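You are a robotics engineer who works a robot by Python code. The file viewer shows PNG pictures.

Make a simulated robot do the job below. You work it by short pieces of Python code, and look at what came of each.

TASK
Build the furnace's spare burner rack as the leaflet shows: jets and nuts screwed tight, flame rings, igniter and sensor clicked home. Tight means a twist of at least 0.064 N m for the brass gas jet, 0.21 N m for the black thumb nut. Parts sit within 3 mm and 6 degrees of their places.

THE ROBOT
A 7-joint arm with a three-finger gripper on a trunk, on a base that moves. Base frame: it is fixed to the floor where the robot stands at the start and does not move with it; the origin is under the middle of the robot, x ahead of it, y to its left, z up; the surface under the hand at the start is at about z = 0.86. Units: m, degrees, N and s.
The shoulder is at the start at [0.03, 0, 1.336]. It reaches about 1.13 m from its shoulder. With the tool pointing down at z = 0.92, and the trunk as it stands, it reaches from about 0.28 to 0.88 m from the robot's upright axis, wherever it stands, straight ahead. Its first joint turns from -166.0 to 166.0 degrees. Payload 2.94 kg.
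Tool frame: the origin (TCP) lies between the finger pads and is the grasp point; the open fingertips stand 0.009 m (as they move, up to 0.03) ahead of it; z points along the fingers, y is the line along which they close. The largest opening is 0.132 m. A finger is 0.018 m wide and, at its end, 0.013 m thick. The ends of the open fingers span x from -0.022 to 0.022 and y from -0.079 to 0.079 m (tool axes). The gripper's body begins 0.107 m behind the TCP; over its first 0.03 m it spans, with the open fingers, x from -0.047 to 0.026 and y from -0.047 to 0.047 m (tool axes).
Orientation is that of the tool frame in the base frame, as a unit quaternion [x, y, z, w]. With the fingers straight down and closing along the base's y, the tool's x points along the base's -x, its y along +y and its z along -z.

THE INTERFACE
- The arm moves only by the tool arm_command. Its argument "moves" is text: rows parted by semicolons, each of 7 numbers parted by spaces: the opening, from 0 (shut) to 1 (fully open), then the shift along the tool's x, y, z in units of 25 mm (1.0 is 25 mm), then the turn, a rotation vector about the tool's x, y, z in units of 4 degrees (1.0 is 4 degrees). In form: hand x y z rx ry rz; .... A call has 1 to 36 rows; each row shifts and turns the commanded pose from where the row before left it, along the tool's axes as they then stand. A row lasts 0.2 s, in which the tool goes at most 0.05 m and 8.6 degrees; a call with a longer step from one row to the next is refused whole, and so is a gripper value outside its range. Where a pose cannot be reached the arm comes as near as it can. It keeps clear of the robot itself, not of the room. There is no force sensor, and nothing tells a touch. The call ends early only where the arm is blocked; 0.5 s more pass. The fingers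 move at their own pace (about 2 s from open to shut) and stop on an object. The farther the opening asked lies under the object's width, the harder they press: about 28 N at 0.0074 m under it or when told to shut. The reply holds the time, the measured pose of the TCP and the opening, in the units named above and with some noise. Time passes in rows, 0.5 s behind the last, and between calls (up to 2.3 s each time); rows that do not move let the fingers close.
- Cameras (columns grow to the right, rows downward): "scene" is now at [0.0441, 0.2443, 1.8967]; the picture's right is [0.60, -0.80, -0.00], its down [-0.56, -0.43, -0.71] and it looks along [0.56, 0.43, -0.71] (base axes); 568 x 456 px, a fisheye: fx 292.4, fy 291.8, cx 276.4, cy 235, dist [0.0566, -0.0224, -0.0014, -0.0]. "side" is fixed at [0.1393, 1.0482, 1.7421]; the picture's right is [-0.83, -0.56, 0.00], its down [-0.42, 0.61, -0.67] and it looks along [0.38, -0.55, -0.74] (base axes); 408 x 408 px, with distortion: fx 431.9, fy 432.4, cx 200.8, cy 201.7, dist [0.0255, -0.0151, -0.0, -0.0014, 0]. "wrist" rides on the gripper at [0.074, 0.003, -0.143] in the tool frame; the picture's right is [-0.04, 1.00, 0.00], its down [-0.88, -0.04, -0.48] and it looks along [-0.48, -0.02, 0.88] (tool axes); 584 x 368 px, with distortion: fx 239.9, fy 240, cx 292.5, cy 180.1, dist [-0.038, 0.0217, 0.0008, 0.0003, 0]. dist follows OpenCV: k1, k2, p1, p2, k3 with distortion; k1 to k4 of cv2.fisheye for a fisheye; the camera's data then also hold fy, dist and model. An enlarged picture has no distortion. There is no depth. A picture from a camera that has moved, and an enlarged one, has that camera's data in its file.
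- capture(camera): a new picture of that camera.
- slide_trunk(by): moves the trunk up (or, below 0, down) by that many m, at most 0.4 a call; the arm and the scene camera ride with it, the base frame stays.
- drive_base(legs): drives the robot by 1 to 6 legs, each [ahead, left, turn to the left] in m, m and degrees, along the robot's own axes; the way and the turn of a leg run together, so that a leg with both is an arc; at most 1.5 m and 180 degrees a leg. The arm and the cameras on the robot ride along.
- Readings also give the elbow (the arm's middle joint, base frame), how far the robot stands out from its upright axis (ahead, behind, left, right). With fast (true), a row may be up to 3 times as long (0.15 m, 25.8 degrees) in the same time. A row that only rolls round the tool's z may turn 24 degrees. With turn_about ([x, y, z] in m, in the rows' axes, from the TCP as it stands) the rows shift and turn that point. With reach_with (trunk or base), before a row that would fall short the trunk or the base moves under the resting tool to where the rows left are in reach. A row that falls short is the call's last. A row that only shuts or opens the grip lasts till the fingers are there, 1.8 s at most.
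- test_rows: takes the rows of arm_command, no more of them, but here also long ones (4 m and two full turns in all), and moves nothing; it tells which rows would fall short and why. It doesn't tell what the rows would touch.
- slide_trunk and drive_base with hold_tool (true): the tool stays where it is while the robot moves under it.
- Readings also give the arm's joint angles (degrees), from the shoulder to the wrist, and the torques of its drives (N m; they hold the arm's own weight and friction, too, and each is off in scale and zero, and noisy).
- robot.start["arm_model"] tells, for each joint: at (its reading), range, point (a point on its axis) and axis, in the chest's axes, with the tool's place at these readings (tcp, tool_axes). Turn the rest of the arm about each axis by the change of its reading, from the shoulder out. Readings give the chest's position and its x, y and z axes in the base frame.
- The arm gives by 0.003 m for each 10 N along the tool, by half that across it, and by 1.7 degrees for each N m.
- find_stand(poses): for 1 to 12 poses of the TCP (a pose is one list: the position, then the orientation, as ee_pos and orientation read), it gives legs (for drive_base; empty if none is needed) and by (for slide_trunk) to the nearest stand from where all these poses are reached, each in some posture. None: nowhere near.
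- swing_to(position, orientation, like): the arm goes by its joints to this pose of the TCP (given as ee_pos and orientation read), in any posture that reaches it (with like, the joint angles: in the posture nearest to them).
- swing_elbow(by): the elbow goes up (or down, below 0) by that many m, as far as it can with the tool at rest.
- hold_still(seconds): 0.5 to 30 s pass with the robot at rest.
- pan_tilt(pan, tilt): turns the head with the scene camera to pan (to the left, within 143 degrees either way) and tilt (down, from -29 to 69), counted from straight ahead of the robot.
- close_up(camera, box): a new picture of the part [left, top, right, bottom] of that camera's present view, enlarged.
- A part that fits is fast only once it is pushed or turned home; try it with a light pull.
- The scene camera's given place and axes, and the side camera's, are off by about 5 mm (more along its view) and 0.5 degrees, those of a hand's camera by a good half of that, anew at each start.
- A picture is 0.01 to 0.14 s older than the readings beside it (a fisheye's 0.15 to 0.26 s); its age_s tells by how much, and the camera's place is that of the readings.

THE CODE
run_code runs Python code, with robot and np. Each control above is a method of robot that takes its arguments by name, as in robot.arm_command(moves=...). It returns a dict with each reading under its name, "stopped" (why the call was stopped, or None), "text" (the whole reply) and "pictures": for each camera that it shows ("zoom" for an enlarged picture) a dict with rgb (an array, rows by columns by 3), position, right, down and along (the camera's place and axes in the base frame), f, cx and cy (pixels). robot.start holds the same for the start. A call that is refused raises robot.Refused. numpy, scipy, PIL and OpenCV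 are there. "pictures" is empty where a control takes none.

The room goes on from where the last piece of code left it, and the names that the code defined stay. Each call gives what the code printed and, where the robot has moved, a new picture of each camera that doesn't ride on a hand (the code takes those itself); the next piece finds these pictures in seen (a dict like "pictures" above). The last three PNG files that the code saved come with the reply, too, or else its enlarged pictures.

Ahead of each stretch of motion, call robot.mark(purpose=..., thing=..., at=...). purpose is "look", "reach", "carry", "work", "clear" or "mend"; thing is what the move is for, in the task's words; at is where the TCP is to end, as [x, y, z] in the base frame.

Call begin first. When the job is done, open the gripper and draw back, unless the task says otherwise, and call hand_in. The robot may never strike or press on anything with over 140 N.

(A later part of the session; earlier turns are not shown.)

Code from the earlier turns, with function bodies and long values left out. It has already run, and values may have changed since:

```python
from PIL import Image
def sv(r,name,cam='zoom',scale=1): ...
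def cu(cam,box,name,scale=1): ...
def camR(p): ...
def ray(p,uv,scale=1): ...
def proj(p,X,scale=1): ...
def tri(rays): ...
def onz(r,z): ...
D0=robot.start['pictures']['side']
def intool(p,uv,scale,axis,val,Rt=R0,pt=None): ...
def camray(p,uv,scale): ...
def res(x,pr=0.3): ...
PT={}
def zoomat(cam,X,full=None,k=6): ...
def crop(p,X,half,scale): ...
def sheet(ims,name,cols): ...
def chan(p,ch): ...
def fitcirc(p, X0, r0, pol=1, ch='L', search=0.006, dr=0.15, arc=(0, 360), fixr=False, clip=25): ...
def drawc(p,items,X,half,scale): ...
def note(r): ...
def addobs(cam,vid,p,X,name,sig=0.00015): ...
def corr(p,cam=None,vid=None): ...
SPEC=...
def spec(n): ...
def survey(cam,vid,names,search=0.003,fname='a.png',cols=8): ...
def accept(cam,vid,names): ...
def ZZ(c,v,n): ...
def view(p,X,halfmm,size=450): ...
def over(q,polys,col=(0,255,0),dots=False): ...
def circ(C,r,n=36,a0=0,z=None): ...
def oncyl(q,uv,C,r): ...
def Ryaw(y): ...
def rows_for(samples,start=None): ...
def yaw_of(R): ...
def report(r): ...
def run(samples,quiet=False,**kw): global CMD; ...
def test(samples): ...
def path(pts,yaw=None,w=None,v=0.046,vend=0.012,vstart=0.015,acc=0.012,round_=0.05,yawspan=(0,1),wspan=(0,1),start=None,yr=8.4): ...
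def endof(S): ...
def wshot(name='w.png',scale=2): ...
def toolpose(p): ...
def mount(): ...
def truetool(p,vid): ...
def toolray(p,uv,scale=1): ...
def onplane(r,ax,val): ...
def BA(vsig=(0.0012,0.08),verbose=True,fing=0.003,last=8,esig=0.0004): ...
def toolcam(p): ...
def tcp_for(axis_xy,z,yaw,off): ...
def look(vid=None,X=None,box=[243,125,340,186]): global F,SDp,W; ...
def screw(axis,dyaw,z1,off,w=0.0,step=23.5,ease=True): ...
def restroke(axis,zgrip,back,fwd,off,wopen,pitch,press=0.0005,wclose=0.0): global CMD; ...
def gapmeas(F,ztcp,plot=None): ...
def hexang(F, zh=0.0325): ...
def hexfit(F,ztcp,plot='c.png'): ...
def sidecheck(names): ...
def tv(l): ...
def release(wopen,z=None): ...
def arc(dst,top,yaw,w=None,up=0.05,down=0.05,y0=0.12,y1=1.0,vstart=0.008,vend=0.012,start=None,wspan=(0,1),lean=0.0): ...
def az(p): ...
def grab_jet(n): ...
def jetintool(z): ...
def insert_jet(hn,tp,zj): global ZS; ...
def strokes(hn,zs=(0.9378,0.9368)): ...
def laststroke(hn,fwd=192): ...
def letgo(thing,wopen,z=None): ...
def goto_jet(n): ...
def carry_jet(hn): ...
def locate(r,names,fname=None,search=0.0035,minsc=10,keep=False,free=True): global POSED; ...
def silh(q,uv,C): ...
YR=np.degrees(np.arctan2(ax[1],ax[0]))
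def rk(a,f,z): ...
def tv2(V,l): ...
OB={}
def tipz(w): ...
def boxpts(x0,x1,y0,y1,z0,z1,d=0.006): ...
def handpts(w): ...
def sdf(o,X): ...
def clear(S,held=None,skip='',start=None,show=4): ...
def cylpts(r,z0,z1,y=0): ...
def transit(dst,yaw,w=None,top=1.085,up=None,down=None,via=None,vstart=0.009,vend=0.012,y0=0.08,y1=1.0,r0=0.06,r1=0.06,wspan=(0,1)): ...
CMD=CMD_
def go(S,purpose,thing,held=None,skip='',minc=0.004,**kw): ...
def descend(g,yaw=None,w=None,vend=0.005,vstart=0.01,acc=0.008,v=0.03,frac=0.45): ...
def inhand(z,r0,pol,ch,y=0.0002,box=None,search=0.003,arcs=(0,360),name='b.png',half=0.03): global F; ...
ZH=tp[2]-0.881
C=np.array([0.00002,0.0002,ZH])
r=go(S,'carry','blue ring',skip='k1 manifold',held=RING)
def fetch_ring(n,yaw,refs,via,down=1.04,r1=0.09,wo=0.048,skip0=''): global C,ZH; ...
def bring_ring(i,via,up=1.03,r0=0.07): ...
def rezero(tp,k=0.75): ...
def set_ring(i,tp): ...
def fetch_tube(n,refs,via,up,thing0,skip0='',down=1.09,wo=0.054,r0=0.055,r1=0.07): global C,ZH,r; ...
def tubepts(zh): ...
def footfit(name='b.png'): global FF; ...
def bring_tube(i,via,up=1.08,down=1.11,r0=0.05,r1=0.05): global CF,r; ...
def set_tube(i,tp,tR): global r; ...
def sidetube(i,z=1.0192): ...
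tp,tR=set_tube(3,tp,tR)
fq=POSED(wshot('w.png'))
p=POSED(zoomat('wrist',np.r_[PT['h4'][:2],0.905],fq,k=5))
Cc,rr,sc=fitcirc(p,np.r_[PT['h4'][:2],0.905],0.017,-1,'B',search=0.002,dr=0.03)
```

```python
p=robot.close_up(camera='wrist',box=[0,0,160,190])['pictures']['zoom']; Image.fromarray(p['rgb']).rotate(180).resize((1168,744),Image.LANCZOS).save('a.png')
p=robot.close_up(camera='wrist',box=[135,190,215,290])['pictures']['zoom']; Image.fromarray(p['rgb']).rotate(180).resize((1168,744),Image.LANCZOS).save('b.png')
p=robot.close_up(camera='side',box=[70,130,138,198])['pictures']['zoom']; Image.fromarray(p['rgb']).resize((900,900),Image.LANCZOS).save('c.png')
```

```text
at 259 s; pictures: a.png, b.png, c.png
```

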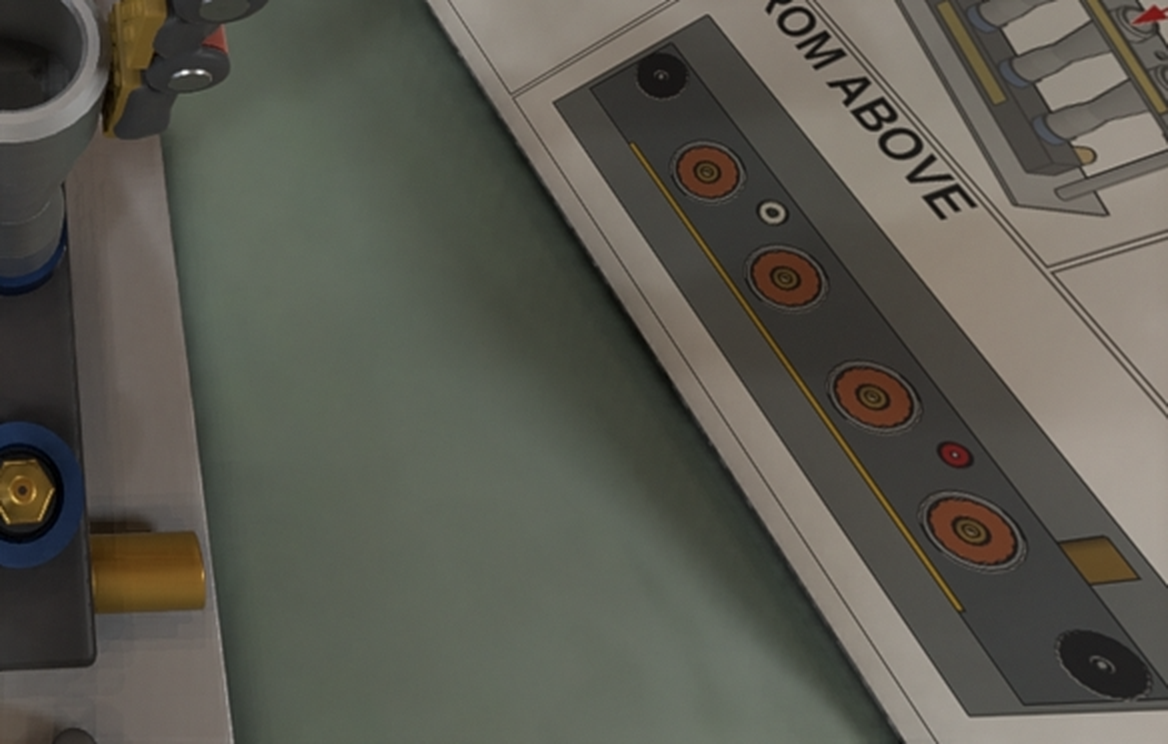

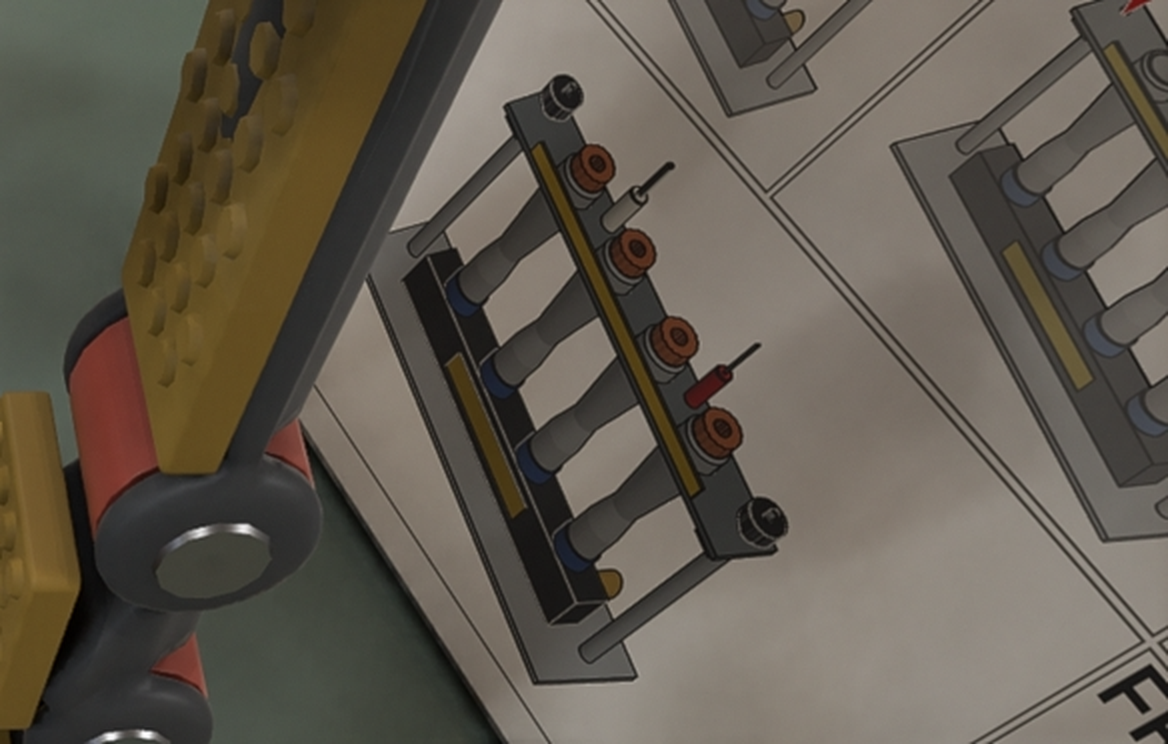

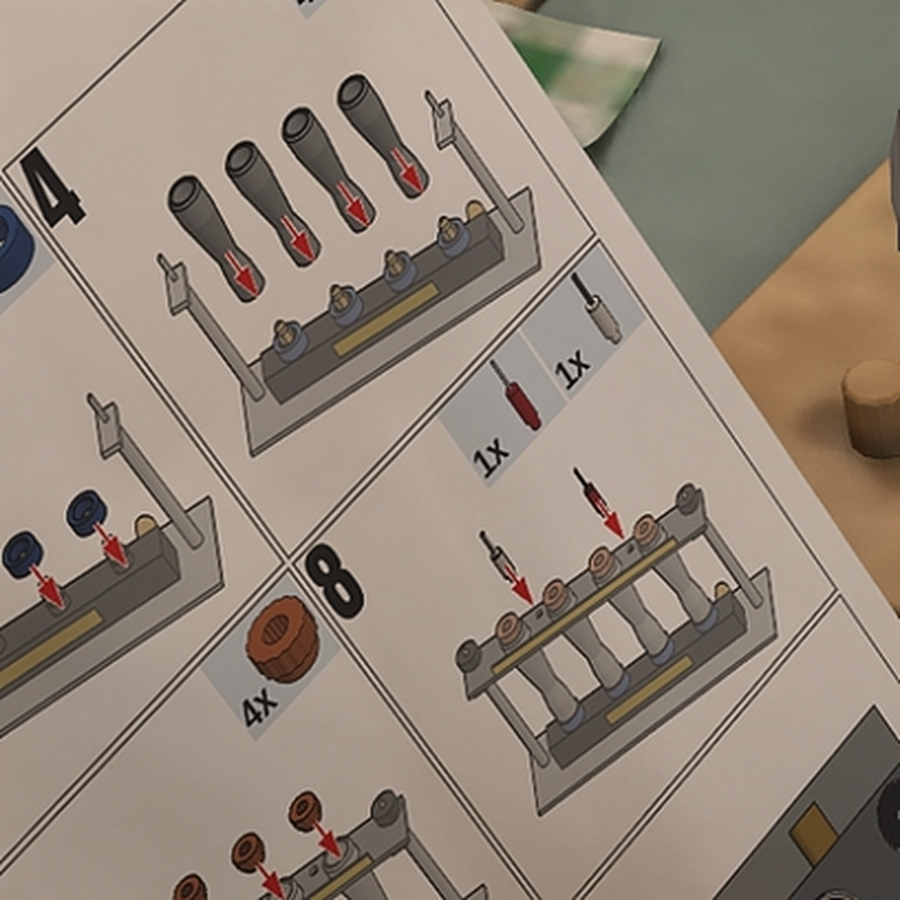

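```python
fetch_tube('t4','o2 n1 o3 o4 n2',[[0.62,0.45,1.10]],1.11,'burner tube','',r0=0.045)
sidetube(3)
def bring_tube4():
    global CF,r
    hov=tcp_for(PT['h4'],0.937+ZH+0.1142,YR,C)
    S=transit(hov,YR,0.0,up=1.09,down=1.105,via=[[0.66,0.40,1.10],[0.585,0.565,1.105]],r0=0.05,r1=0.04,vend=0.008)
    r=go(S,'carry','burner tube',tubepts(ZH),minc=0.012)
bring_tube4()
SPEC['s2']=(0.0021,1,'L')
tp,tR=locate(r,'R4','c.png',minsc=5); CF=footfit(); print('foot - jet',(tp+tR@CF-PT['k4'])*1000)
fq=POSED(wshot('w.png'))
SDp=corr(zoomat('side',PT['k4']+[0,0,.02],corr(D0,'side'))); over(SDp,[circ(tp+tR@CF,0.015)],dots=True).resize((816,816),Image.LANCZOS).save('a.png')
p=POSED(zoomat('wrist',PT['s2'],fq)); over(p,[circ(PT['s2'],0.0021),circ(PT['s2'],0.003,z=1.0035)],dots=True).resize((1168,744),Image.LANCZOS).save('d.png')
```

```text
clearance mm: [('T3', np.float64(7.8), 0), ('t4', np.float64(16.1), 17), ('T2', np.float64(33.3), 0), ('s2', np.float64(56.7), 5)]
t=264.4 stop=None ee=[0.8534, 0.1509, 1.0278] d_mm=[ 1.8 -0.8 -0.2] dyaw=0.09 tilt=[-0.4 -0.1] w=0.0543 q=[9.0, 51.7, 17.7, 57.1, -0.1, 53.5, -104.3] tq=[-1.31, -52.57, -20.68, -14.27, -0.25, -0.13, 0.14]
locate ['n1', 'o3'] tcp [0.8524 0.1505 1.0281] -cmd [ 0.77 -1.22  0.11] dyaw 0.12 tilt [-0.21 -0.24] res [0.03 0.04]
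tube seen [-0.4894  0.6918  0.    ] 0.013481697002687714 23.561093928956748
clearance mm: [('o2', np.float64(90.9), 2), ('igpin', np.float64(99.1), 2), ('ig', np.float64(101.9), 2), ('ighold', np.float64(118.0), 2)]
t=266.4 stop=None ee=[0.8519, 0.1528, 0.9904] d_mm=[0.3 1.1 0.9] dyaw=0.09 tilt=[-0.09  0.24] w=0.0367 q=[8.9, 54.3, 18.7, 56.2, 0.4, 50.6, -104.4] tq=[-0.86, -53.48, -20.1, -13.9, -0.05, -0.2, -0.06]
locate ['n1', 'o3'] tcp [0.8517 0.1521 0.9899] -cmd [0.07 0.4  0.37] dyaw -0.05 tilt [0.06 0.12] res [0.06 0.05]
in hand [0.24 0.19 6.67] r 13.45 score 23
tube 3 top off (side cam) [ 0.164  -0.0167] 13.56 38
clearance mm: [('k4', np.float64(17.3), 17), ('r4', np.float64(31.0), 17), ('T3', np.float64(32.2), 17), ('s2pad', np.float64(36.7), 17)]
t=270.5 stop=None ee=[0.4778, 0.5742, 1.0582] d_mm=[-0.  -0.2  0.3] dyaw=0.37 tilt=[-0.26 -0.22] w=0.0367 q=[-39.0, 12.7, 36.2, 101.9, -0.1, 29.3, -42.3] tq=[-1.58, -32.55, -15.91, -10.85, -0.15, -0.11, 0.03]
locate ['R4'] tcp [0.4762 0.5751 1.0579] -cmd [-1.6   0.67  0.02] dyaw 0.36 tilt [-0.29 -0.49] res [0.03]
foot in hand [  0.55   0.49 120.87] score 0.96
foot - jet [-2.548  -0.6395 15.9927]
at 270 s; pictures: scene, side, w.png, a.png, d.png
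```

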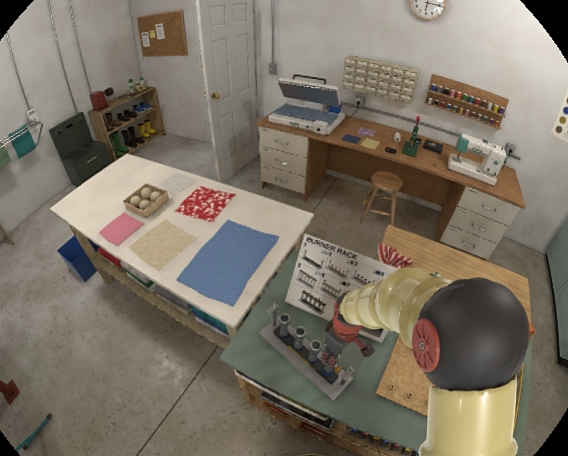

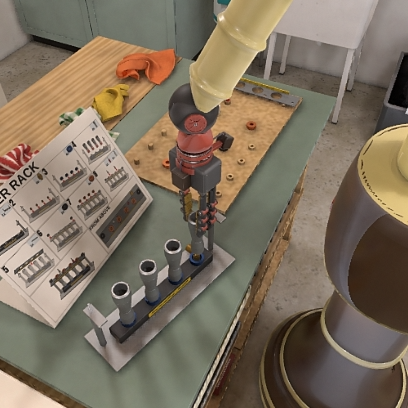

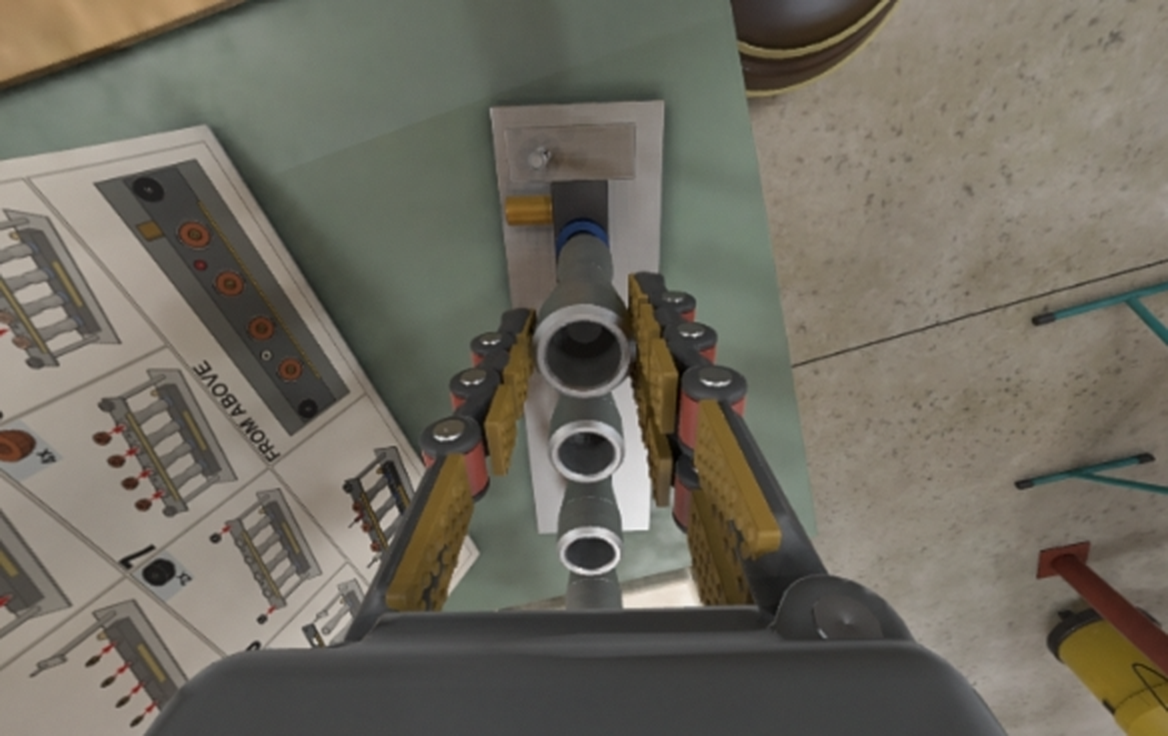

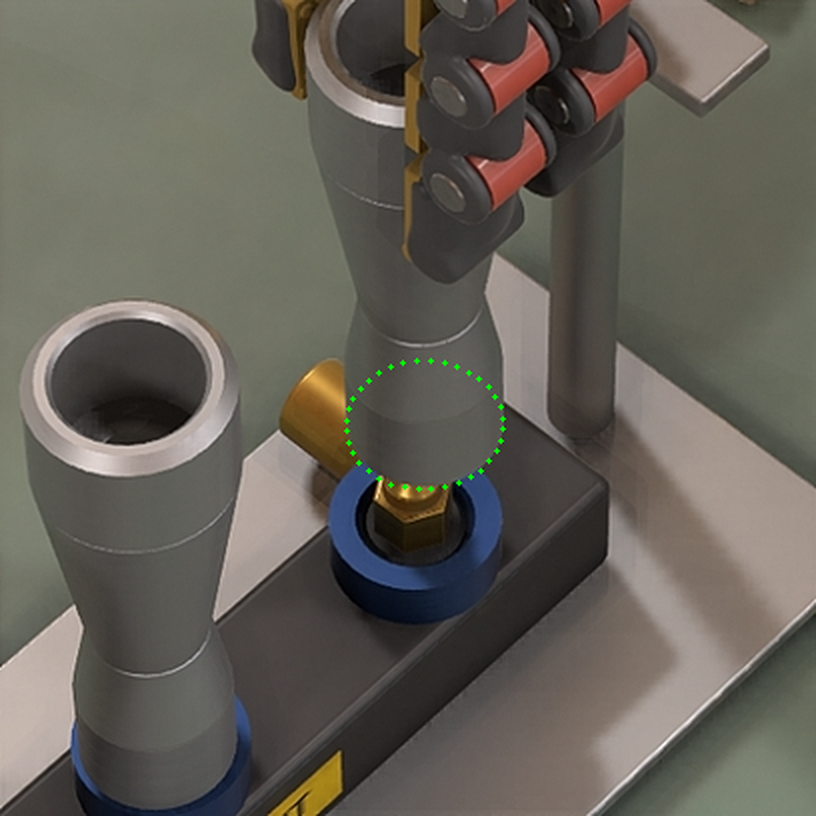

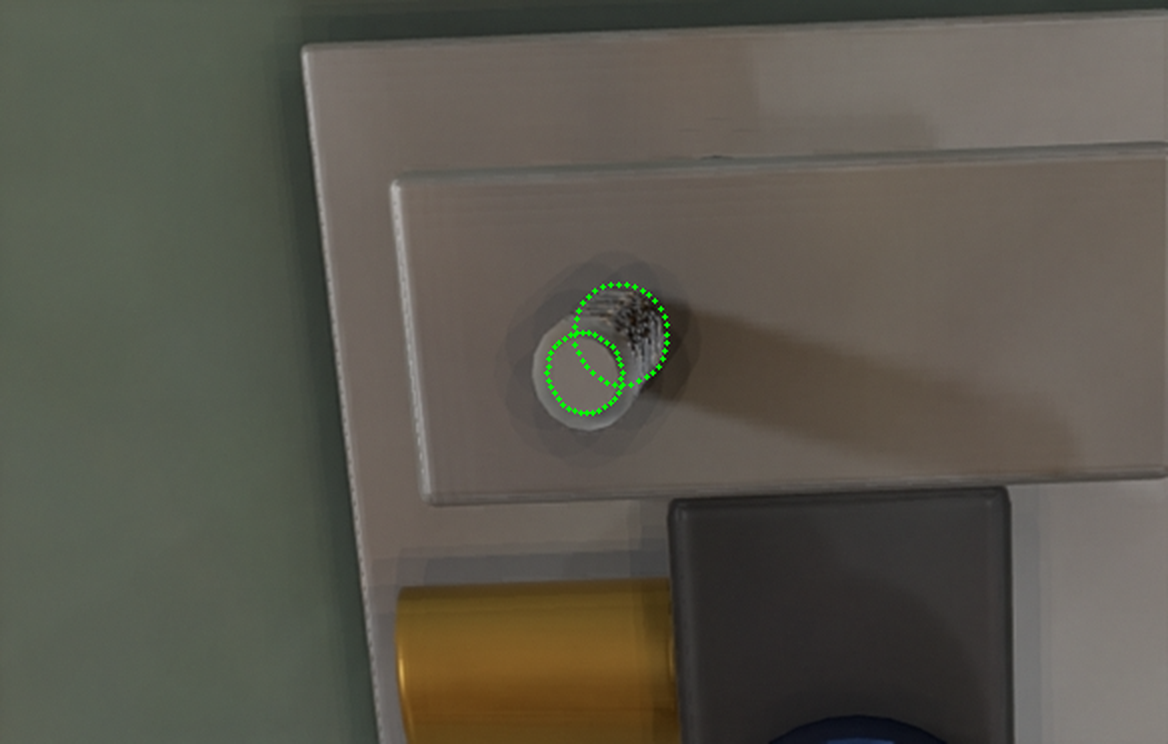

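```python
rezero(tp,k=0.9); off=Ryaw(CMD['yaw']).T@(tR@CF)
g=tcp_for(PT['h4'],0.905+ZH+0.1142-0.0012,YR,off)
S=descend(g,vend=0.002,vstart=0.005,acc=0.003,v=0.01,frac=0.25)
r=go(S,'carry','burner tube',skip='k4 r4 manifold',held=tubepts(ZH))
tp,tR=locate(r,'R4',minsc=5,free=False); Cf=footfit(); Ct=inhand(ZH,0.0135,1,'L',half=0.042,name='d.png')
print('foot z %.4f'%(tp[2]-ZH-0.1142),'foot off',(tp+tR@Cf-PT['h4'])[:2]*1000,'top off',(tp+tR@Ct-PT['h4'])[:2]*1000)
SDp=corr(zoomat('side',PT['k4']+[0,0,.02],corr(D0,'side'))); over(SDp,[circ(PT['h4'],0.015,z=0.905)],dots=True).resize((816,816),Image.LANCZOS).save('a.png')
OB['T4']=('c',*PT['h4'][:2],.019,1.020)
pc=(PT['pA']+PT['pB'])/2
ims=[]
for k in [('scene',0,'pA'),('scene',0,'ps1'),('side',0,'pA'),('side',0,'pB')]: ims.append(Image.fromarray(ZZ(*k)['rgb']).resize((568,568)))
sheet(ims,'c.png',2)
```

```text
clearance mm: [('T3', np.float64(27.7), 3), ('s2pad', np.float64(32.6), 4), ('r3', np.float64(36.3), 4), ('s2post', np.float64(39.0), 2)]
t=271.8 stop=None ee=[0.4801, 0.5762, 1.0266] d_mm=[1.3 0.5 1.9] dyaw=0.37 tilt=[-0.1  -0.24] w=0.0367 q=[-38.9, 16.0, 37.7, 100.1, -0.2, 26.1, -42.2] tq=[-1.73, -31.06, -15.53, -10.09, 0.0, -0.37, -0.15]
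locate ['R4'] tcp [0.4793 0.5761 1.0259] -cmd [0.54 0.39 1.27] dyaw 0.40 tilt [-0.1  -0.38] res [0.02]
foot in hand [  0.52   0.48 120.87] score 0.80
in hand [0.22 0.2  6.67] r 13.43 score 25
foot z 0.9051 foot off [0.9521 0.6627] top off [1.4785 1.6628]
at 272 s; pictures: scene, side, d.png, a.png, c.png
```

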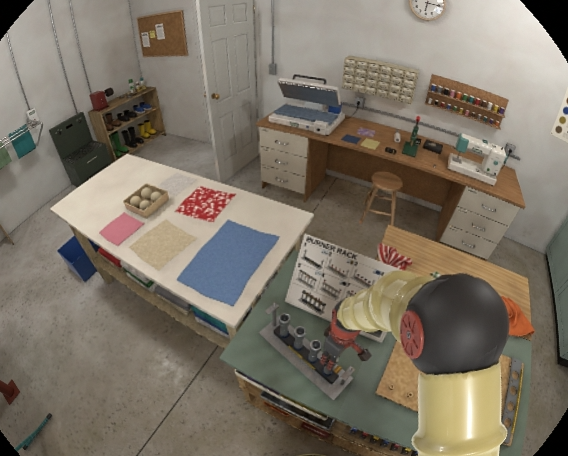

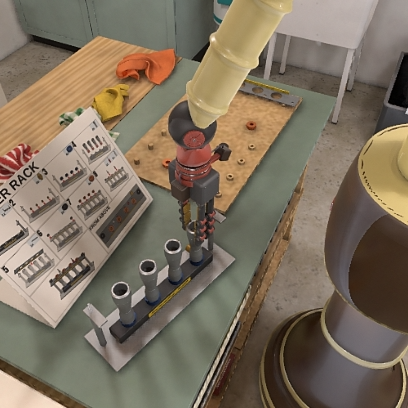

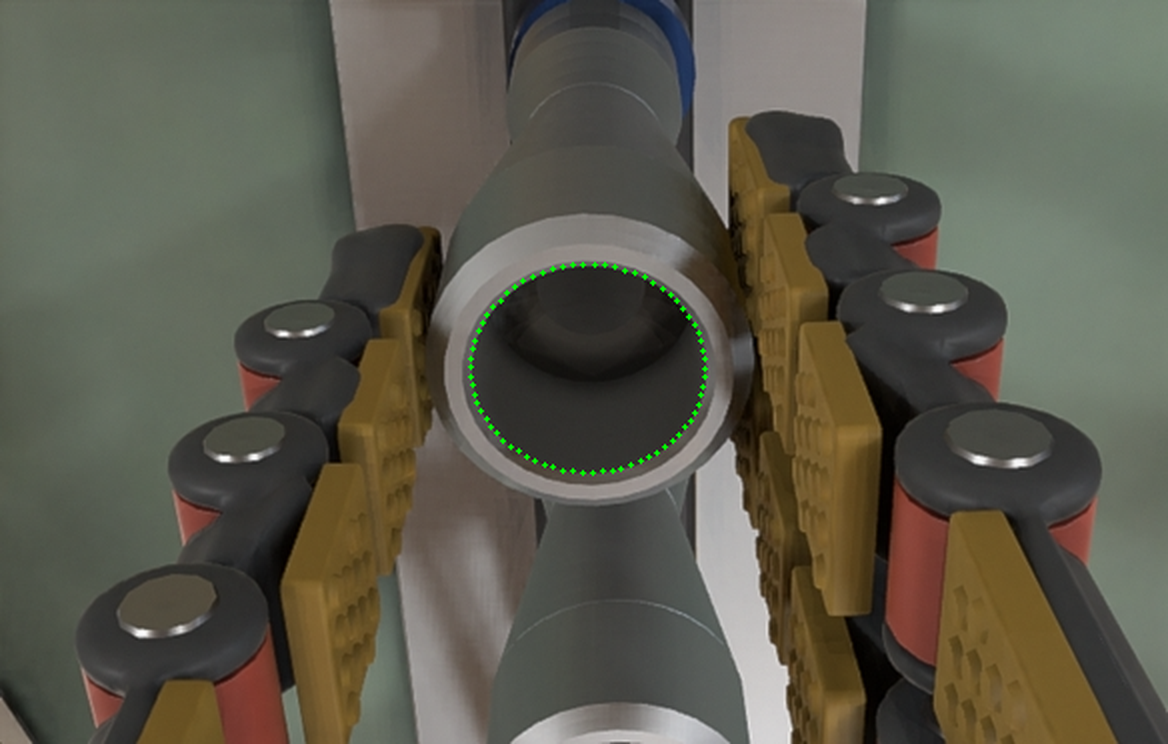

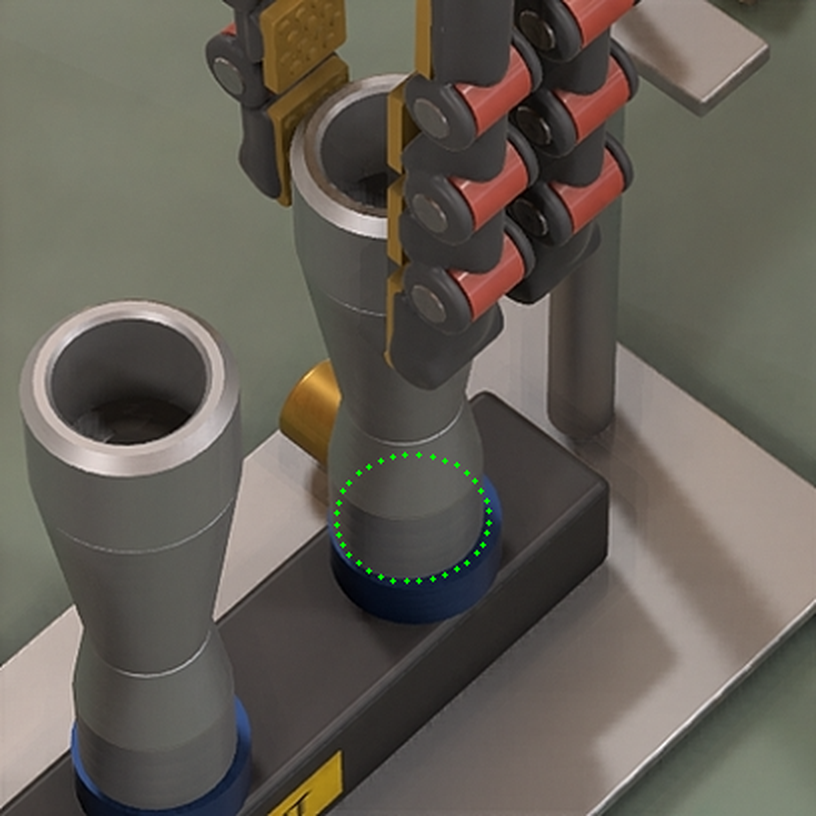

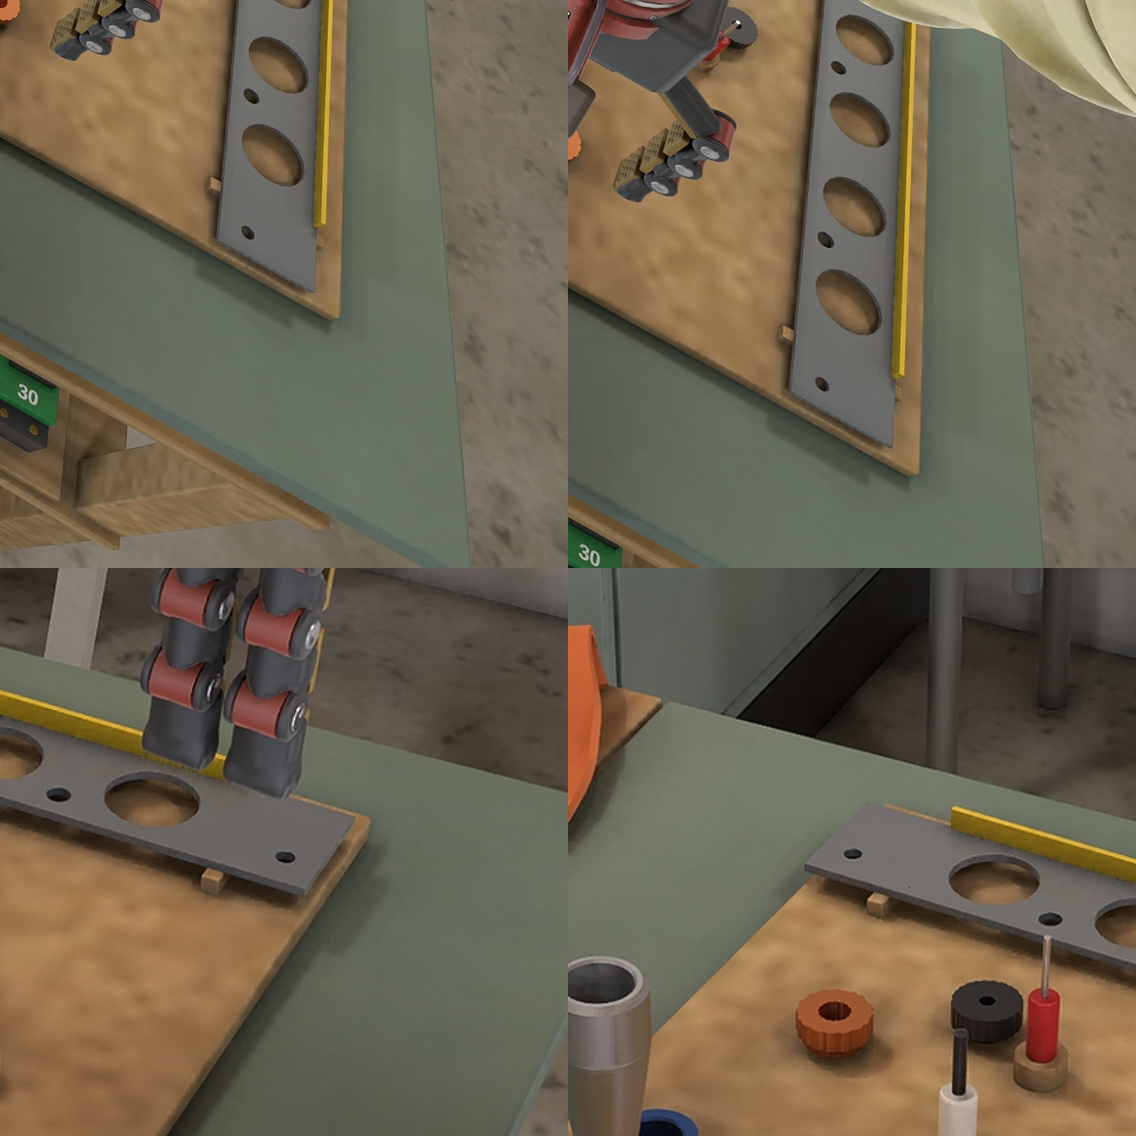

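```python
pu=(PT['pB']-PT['pA']); print('stud hole spacing',np.linalg.norm(pu)); pu[2]=0; pu/=np.linalg.norm(pu); pv=np.array([pu[1],-pu[0],0])  # pv: toward the lip
YP=np.degrees(np.arctan2(pu[1],pu[0])); PC=(PT['pA']+PT['pB'])/2+pv*0.012; print(YP,PC)
def pl(X): return ((np.array(X)-PC)@np.array([pu,pv,[0,0,1]]).T*1000).round(1)
for n in ['pA','pB','ps1','ps2']: print(n,pl(PT[n]))
A=[ZZ('scene',0,'ps1'),ZZ('side',0,'pA'),ZZ('side',0,'pB')]; k=568/408
print('corners',pl(onz(ray(A[0],(790-568,391)),.881)),pl(onz(ray(A[0],(892-568,445)),.881)),pl(onz(ray(A[1],(304,889-568),k),.881)),pl(onz(ray(A[1],(354,815-568),k),.881)),pl(onz(ray(A[2],(805-568,866-568),k),.881)),pl(onz(ray(A[2],(866-568,802-568),k),.881)))
for key in [('scene',0,'pc1'),('scene',0,'pc2'),('scene',0,'pc3'),('side',0,'pc2'),('side',0,'pc4'),('wrist',0,'pc3'),('wrist',0,'pc4')]:
    p=ZZ(*key); i=int(key[2][2]); X=PC+pu*(-0.105+0.07*(i-1))
    Cc,rr,sc=fitcirc(p,X,0.0205,1,'b',search=0.002,dr=0.06); print(key,pl(Cc),round(rr*1e3,2),round(sc))
pq=corr(zoomat('side',PC,corr(D0,'side')))
V=[view(ZZ('side',0,'pB'),PC+pu*0.14,45,600),view(ZZ('wrist',0,'pA'),PC-pu*0.15,40,600)]
def P_(u,v,z): return PC+pu*u+pv*v+[0,0,z]
polys=[[P_(-.18,-.026,0),P_(.18,-.026,0),P_(.18,.026,0),P_(-.18,.026,0),P_(-.18,-.026,0)],[P_(-.135,.026,0),P_(-.135,.026,.01),P_(.135,.026,.01),P_(.135,.026,0)],circ(P_(.105,0,0),.0205)]
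sheet([over(q,[np.array(x) for x in polys]) for q in V]+[Image.fromarray(q['rgb']) for q in V],'a.png',2)
```

```text
stud hole spacing 0.3360035625129812
5.402136522603022 [ 0.748  -0.1392  0.881 ]
pA [-168.  -12.    0.]
pB [168. -12.  -0.]
ps1 [-69.9 -16.    0. ]
ps2 [ 70.1 -16.   -0. ]
corners [-183.1  -29.2    0. ] [-181.7   28.6    0. ] [-182.6  -29.1    0. ] [-182.4   29.3    0. ] [181.3 -30.8   0. ] [182.7  27.5   0. ]
('scene', 0, 'pc1') [-105.1   -0.3    0. ] 19.55 30
('scene', 0, 'pc2') [-35.2  -0.3   0. ] 19.57 31
('scene', 0, 'pc3') [34.9 -0.2  0. ] 19.64 32
('side', 0, 'pc2') [-35.2  -0.3   0. ] 19.68 21
('side', 0, 'pc4') [105.   -0.2   0. ] 19.72 22
('wrist', 0, 'pc3') [35.1  0.1  0. ] 19.73 25
('wrist', 0, 'pc4') [105.   0.   0.] 19.72 27
at 272 s; pictures: a.png
```

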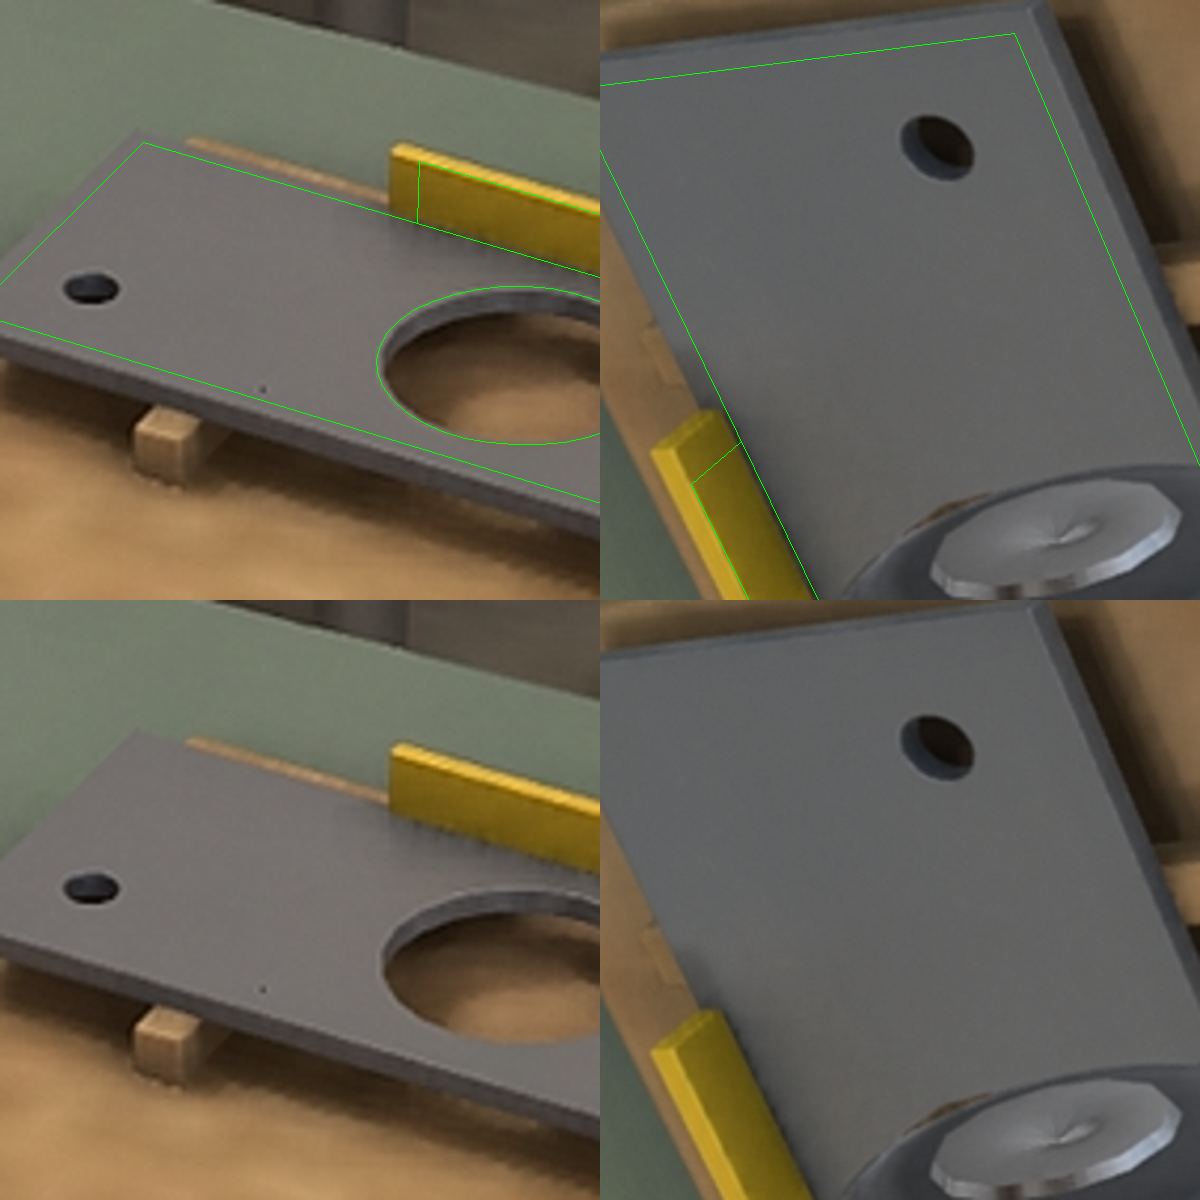

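```python
g=CMD['p']+[-0.0009,-0.0006,0.0011]
robot.mark(purpose='carry',thing='burner tube',at=g.tolist())
r=run([(g,CMD['yaw'],0.0)])
tp,tR=locate(r,'R4',minsc=5,free=False); Cf=footfit()
fq=POSED(wshot(None)); p=POSED(zoomat('wrist',PT['s2'],fq)); over(p,[circ(PT['s2'],0.0021),circ(PT['s2'],0.003,z=1.0035)],dots=True).resize((1168,744),Image.LANCZOS).save('d.png')
print('foot z %.4f'%(tp[2]-ZH-0.1142),'foot off',(tp+tR@Cf-PT['h4'])[:2]*1000,'top off',(tp+tR@Ct-PT['h4'])[:2]*1000)
SDp=corr(zoomat('side',PT['k4']+[0,0,.02],corr(D0,'side'))); over(SDp,[circ(PT['h4'],0.015,z=0.905)],dots=True).resize((816,816),Image.LANCZOS).save('a.png')
```

```text
t=272.6 stop=None ee=[0.4797, 0.5767, 1.0269] d_mm=[1.8 1.6 1.1] dyaw=0.38 tilt=[-0.01 -0.16] w=0.0367 q=[-39.0, 15.8, 37.8, 100.3, -0.2, 25.9, -42.2] tq=[-0.31, -33.3, -15.64, -9.28, -0.06, -0.1, -0.04]
locate ['R4'] tcp [0.4784 0.5761 1.0262] -cmd [0.55 0.98 0.4 ] dyaw 0.30 tilt [-0.1  -0.25] res [0.01]
foot in hand [  0.54   0.53 120.87] score 0.83
foot z 0.9053 foot off [0.0161 0.9044] top off [0.5878 1.6703]
at 273 s; pictures: scene, side, b.png, d.png, a.png
```

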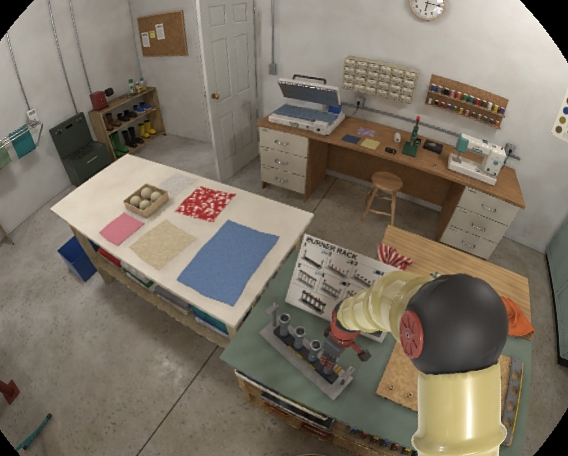

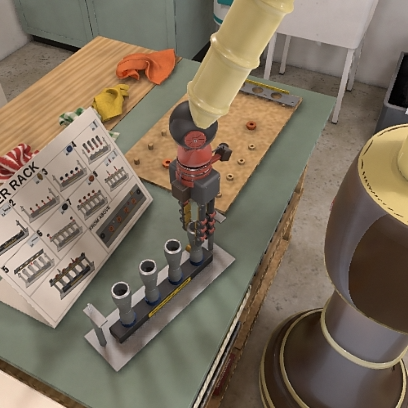

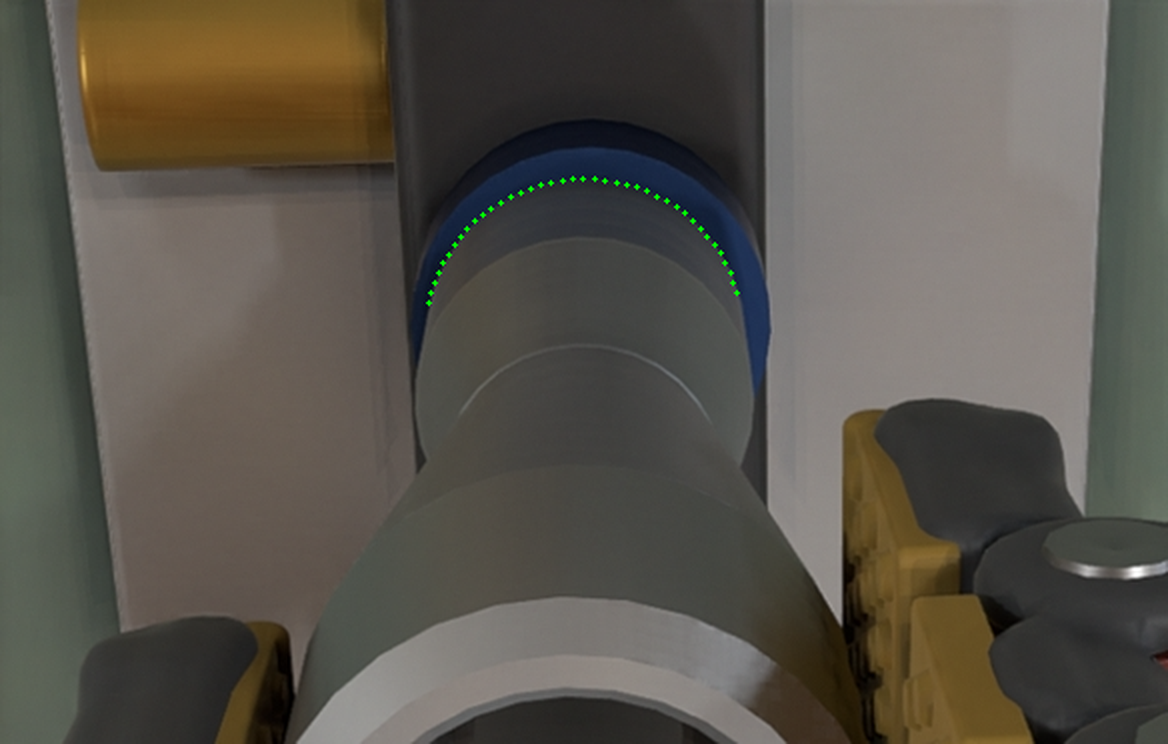

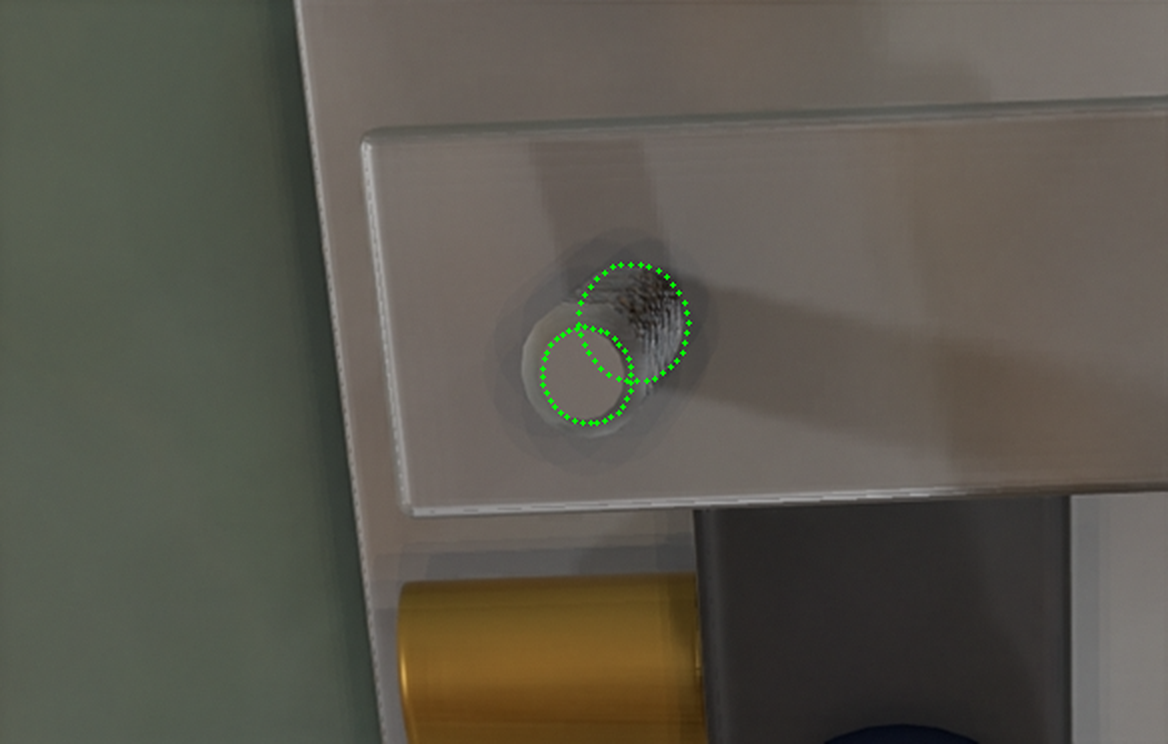

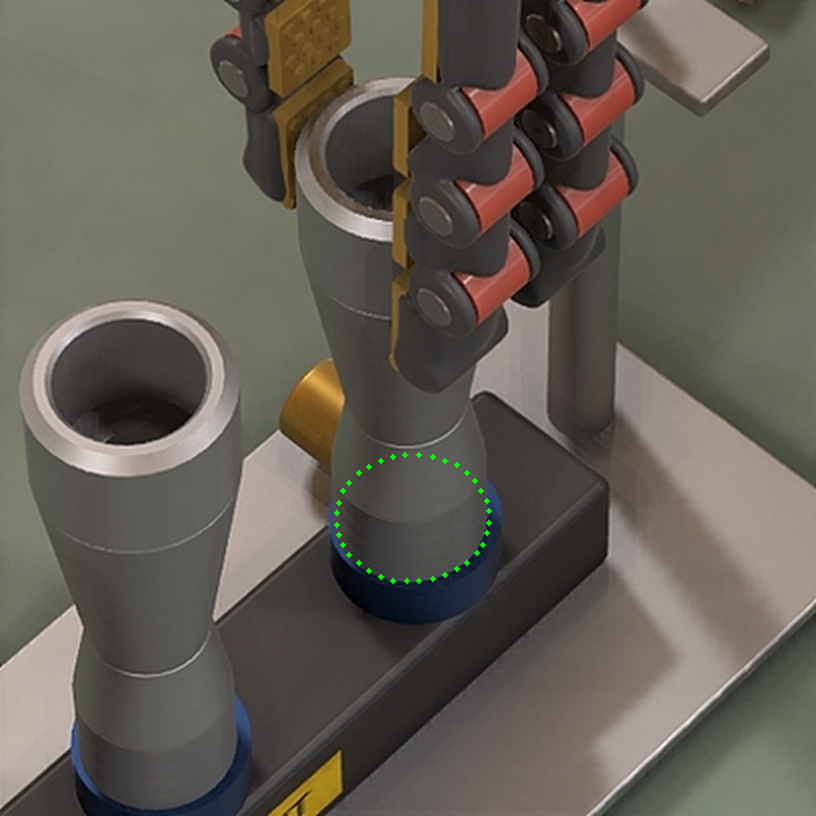

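```python
for i in (1,2,3,4): PT[f'pc{i}']=PC+pu*(-0.105+0.07*(i-1)); OB[f'peg{i}']=('c',*PT[f't{i}'][:2],.009,.887)
SPEC['pc']=(0.0197,1,'b')
OB['plate']=('b',PC-[0,0,0.002],YP,(.1825,.0293,.002)); OB['lip']=('b',PC+pv*0.028+[0,0,.005],YP,(.14,.0015,.005))
letgo('burner tube',0.054)
S=transit(np.r_[PC[:2],0.945],YP,0.078,up=1.115,down=1.02,via=[[0.59,0.40,1.10]],r0=0.05,r1=0.08,y0=0.2,wspan=(0.3,1))
r=go(S,'reach','top plate')
tp,tR=locate(r,'ps1 ps2 pB n2 o4','c.png'); wshot('w.png')
sheet([sidetube(i) for i in (1,2,3,4)],'a.png',2)
```

```text
clearance mm: [('T4', np.float64(7.9), 1), ('lip', np.float64(28.4), 21), ('s2pad', np.float64(32.6), 0), ('T3', np.float64(32.7), 0)]
t=279.0 stop=None ee=[0.7503, -0.1391, 0.9447] d_mm=[ 2.3  0.1 -0.3] dyaw=-0.01 tilt=[-0.01  0.11] w=0.0778 q=[32.2, 58.9, 19.7, 51.7, 0.2, 49.4, -37.6] tq=[-0.73, -54.27, -20.57, -13.32, -0.08, -0.22, -0.03]
locate ['ps1', 'ps2', 'pB'] tcp [ 0.7501 -0.1389  0.9451] -cmd [2.03 0.21 0.12] dyaw 0.04 tilt [-0.25  0.05] res [0.09 0.11 0.03]
tube 1 top off (side cam) [-0.2841  0.0274] 13.58 38
tube 2 top off (side cam) [ 0.2491 -0.4869] 13.57 39
tube 3 top off (side cam) [ 0.1679 -0.0088] 13.56 39
tube 4 top off (side cam) [-0.2219  0.0296] 13.5 38
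at 279 s; pictures: scene, side, c.png, w.png, a.png
```

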